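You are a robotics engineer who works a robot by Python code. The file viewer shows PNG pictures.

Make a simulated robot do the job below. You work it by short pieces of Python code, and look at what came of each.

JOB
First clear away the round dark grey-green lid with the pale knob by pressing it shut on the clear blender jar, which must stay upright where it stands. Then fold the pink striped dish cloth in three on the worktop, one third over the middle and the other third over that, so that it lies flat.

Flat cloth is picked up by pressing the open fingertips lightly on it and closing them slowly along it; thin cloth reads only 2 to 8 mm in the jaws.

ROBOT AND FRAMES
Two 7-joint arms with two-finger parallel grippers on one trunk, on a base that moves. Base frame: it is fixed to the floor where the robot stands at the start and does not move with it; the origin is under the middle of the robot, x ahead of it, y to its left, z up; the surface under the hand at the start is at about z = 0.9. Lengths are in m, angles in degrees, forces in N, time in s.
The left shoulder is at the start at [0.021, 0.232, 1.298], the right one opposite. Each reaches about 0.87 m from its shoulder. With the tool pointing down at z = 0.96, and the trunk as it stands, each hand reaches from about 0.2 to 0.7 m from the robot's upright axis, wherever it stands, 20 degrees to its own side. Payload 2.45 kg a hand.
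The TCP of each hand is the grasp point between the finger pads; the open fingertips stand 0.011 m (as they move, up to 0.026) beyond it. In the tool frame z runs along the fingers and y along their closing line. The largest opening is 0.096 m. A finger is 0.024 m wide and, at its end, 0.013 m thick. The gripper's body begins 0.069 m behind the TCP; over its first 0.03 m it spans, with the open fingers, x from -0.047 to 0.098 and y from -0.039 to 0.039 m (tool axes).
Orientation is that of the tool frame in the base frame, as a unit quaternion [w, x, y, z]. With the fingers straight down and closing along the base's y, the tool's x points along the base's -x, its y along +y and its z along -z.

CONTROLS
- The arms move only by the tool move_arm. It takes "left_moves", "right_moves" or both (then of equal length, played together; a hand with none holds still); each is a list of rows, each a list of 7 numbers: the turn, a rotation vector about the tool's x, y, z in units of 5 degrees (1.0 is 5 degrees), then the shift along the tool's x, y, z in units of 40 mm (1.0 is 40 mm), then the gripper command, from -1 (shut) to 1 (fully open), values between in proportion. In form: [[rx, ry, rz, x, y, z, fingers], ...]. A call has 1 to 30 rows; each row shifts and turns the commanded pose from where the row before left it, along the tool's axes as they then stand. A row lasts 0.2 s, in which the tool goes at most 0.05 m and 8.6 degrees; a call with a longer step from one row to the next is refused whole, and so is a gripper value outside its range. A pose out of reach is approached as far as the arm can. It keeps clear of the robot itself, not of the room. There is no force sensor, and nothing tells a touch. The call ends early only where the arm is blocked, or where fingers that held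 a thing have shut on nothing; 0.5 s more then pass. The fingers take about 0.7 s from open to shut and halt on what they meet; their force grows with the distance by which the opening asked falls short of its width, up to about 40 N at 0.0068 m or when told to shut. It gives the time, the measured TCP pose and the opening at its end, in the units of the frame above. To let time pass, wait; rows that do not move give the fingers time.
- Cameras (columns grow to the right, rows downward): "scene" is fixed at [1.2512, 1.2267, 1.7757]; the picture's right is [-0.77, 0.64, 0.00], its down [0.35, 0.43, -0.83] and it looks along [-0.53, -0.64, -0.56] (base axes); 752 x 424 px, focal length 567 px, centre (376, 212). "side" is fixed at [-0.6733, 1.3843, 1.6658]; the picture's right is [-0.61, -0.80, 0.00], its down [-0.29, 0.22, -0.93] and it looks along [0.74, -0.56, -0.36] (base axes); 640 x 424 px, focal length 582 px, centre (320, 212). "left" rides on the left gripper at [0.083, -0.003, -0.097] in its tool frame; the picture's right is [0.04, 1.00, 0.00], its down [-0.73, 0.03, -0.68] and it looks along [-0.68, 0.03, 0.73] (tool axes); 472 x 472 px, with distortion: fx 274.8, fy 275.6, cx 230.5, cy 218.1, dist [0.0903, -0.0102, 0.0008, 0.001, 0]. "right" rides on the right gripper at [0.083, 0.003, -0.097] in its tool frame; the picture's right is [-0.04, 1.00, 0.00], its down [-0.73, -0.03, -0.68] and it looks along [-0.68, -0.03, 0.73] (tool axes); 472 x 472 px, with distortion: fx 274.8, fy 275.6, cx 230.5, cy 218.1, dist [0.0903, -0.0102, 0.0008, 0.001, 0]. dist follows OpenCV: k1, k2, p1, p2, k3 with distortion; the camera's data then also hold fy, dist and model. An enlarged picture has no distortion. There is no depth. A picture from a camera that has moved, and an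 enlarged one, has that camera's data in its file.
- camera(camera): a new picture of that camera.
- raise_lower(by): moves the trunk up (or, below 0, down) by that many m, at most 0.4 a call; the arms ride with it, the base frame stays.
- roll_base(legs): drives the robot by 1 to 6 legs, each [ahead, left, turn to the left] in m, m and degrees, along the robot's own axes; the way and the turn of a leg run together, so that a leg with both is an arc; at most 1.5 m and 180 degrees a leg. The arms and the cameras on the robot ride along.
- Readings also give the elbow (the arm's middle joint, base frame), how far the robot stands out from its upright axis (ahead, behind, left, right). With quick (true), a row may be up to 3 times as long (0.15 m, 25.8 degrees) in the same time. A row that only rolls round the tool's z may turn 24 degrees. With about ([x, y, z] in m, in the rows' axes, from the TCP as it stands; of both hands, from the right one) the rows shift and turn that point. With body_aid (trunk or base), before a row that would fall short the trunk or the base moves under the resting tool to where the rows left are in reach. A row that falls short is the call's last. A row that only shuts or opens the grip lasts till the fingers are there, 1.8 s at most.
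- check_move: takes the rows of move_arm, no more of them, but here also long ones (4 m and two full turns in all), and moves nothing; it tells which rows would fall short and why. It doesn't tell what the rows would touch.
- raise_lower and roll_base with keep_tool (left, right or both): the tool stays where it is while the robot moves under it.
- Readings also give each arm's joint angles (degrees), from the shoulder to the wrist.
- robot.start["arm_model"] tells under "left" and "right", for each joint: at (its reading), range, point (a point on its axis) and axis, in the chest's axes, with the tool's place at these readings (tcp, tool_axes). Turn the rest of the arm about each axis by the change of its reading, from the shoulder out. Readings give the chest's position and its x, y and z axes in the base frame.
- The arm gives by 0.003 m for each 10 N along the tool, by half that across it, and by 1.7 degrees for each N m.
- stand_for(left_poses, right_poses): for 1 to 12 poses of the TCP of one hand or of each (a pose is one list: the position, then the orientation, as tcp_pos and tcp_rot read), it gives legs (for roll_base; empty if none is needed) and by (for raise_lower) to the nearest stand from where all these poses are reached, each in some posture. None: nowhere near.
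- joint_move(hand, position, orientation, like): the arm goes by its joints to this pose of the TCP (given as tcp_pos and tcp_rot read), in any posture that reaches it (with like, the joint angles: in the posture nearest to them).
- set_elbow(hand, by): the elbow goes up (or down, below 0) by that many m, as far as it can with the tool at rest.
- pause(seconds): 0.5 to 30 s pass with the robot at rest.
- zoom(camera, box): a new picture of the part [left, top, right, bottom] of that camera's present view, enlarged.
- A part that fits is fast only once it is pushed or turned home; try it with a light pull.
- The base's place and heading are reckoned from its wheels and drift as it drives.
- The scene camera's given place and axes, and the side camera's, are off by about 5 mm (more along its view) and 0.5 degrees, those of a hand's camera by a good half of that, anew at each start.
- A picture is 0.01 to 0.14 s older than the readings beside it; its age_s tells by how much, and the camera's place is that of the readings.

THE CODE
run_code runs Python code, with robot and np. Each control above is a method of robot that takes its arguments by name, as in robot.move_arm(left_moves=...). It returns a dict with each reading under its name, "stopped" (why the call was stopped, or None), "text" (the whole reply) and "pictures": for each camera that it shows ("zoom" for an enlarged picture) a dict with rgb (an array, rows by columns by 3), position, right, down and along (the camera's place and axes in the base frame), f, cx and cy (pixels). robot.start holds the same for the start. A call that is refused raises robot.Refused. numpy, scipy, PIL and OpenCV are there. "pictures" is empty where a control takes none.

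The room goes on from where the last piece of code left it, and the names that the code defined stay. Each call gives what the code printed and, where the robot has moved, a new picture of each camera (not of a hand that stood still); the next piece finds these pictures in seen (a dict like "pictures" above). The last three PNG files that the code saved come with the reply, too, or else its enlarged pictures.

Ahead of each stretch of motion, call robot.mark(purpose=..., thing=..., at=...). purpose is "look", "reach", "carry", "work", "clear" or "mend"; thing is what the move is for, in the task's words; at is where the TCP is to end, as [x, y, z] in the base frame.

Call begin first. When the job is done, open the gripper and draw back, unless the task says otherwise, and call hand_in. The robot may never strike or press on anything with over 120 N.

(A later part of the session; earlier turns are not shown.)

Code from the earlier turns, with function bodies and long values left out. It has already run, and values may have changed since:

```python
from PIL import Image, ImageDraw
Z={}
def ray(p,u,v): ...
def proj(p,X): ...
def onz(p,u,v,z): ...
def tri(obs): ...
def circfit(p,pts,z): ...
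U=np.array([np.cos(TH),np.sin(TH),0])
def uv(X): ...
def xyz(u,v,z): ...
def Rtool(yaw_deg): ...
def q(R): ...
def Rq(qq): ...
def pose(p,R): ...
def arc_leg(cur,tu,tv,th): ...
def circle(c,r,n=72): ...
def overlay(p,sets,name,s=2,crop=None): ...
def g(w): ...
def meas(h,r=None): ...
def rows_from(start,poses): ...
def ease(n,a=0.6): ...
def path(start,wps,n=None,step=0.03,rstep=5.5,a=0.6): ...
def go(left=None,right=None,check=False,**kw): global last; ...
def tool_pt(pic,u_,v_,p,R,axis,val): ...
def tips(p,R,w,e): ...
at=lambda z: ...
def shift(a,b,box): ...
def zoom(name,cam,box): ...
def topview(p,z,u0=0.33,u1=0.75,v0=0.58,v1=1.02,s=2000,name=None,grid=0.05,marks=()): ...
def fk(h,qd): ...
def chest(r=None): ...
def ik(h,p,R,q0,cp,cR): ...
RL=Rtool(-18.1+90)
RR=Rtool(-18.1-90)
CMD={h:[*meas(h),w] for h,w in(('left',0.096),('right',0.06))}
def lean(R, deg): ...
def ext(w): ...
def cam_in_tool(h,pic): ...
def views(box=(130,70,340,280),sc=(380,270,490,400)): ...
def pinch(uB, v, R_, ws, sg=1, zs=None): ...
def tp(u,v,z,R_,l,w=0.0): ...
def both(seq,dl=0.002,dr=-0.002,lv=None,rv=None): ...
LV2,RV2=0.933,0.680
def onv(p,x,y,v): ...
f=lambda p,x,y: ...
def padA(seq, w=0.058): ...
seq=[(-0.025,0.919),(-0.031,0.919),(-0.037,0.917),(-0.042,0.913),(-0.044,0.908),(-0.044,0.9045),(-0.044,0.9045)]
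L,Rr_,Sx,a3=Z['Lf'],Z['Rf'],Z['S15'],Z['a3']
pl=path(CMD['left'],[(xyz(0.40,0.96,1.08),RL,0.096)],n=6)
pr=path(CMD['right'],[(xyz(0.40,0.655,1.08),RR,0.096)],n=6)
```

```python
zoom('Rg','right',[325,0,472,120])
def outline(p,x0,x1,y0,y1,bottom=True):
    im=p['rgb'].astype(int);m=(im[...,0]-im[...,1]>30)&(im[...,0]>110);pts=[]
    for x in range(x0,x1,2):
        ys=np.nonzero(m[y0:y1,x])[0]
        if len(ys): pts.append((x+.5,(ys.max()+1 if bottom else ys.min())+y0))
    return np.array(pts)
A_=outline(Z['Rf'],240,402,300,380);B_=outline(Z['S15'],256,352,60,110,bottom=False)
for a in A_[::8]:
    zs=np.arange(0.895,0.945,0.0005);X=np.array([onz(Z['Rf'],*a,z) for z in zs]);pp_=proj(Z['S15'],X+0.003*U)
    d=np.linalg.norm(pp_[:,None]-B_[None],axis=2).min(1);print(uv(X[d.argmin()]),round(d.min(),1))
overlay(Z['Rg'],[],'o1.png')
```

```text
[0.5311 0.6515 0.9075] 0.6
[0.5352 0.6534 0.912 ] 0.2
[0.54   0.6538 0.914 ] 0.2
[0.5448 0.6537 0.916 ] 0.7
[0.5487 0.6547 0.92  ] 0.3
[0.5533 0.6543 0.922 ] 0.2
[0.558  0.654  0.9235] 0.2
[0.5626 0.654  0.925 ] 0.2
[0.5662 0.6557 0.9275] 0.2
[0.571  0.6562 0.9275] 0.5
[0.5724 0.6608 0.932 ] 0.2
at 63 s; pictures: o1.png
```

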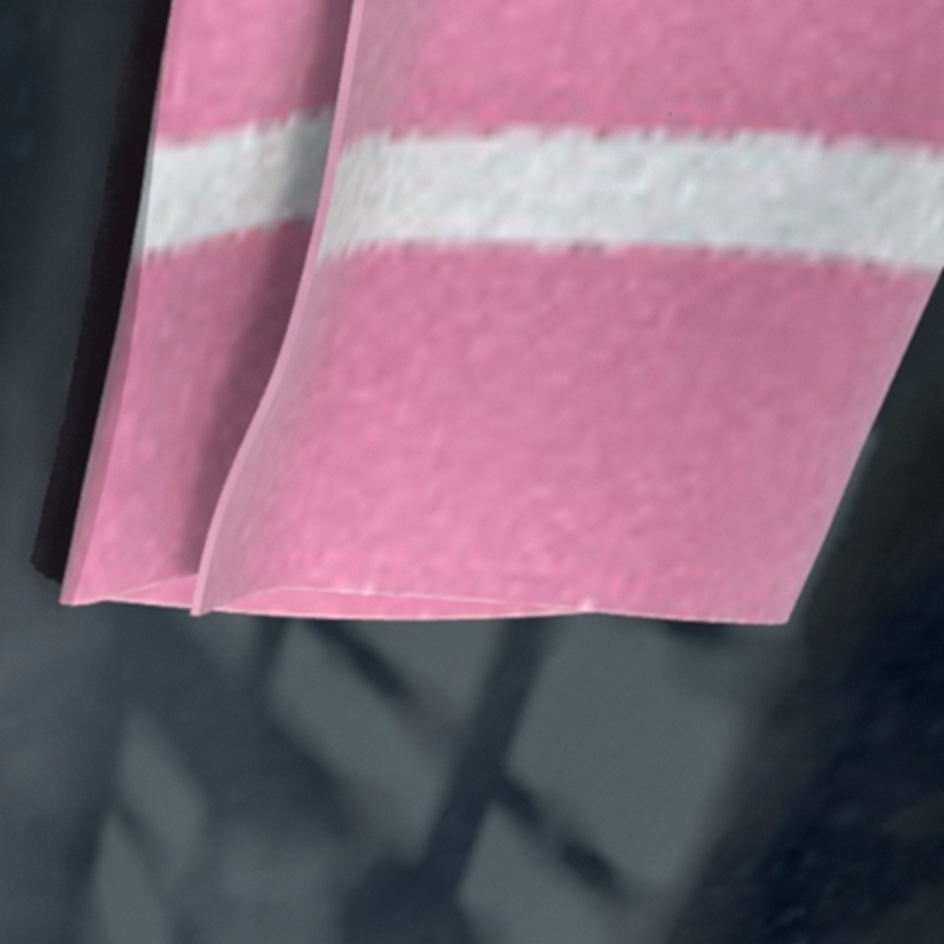

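Request:
hand_in()

```text
Handed in.
```

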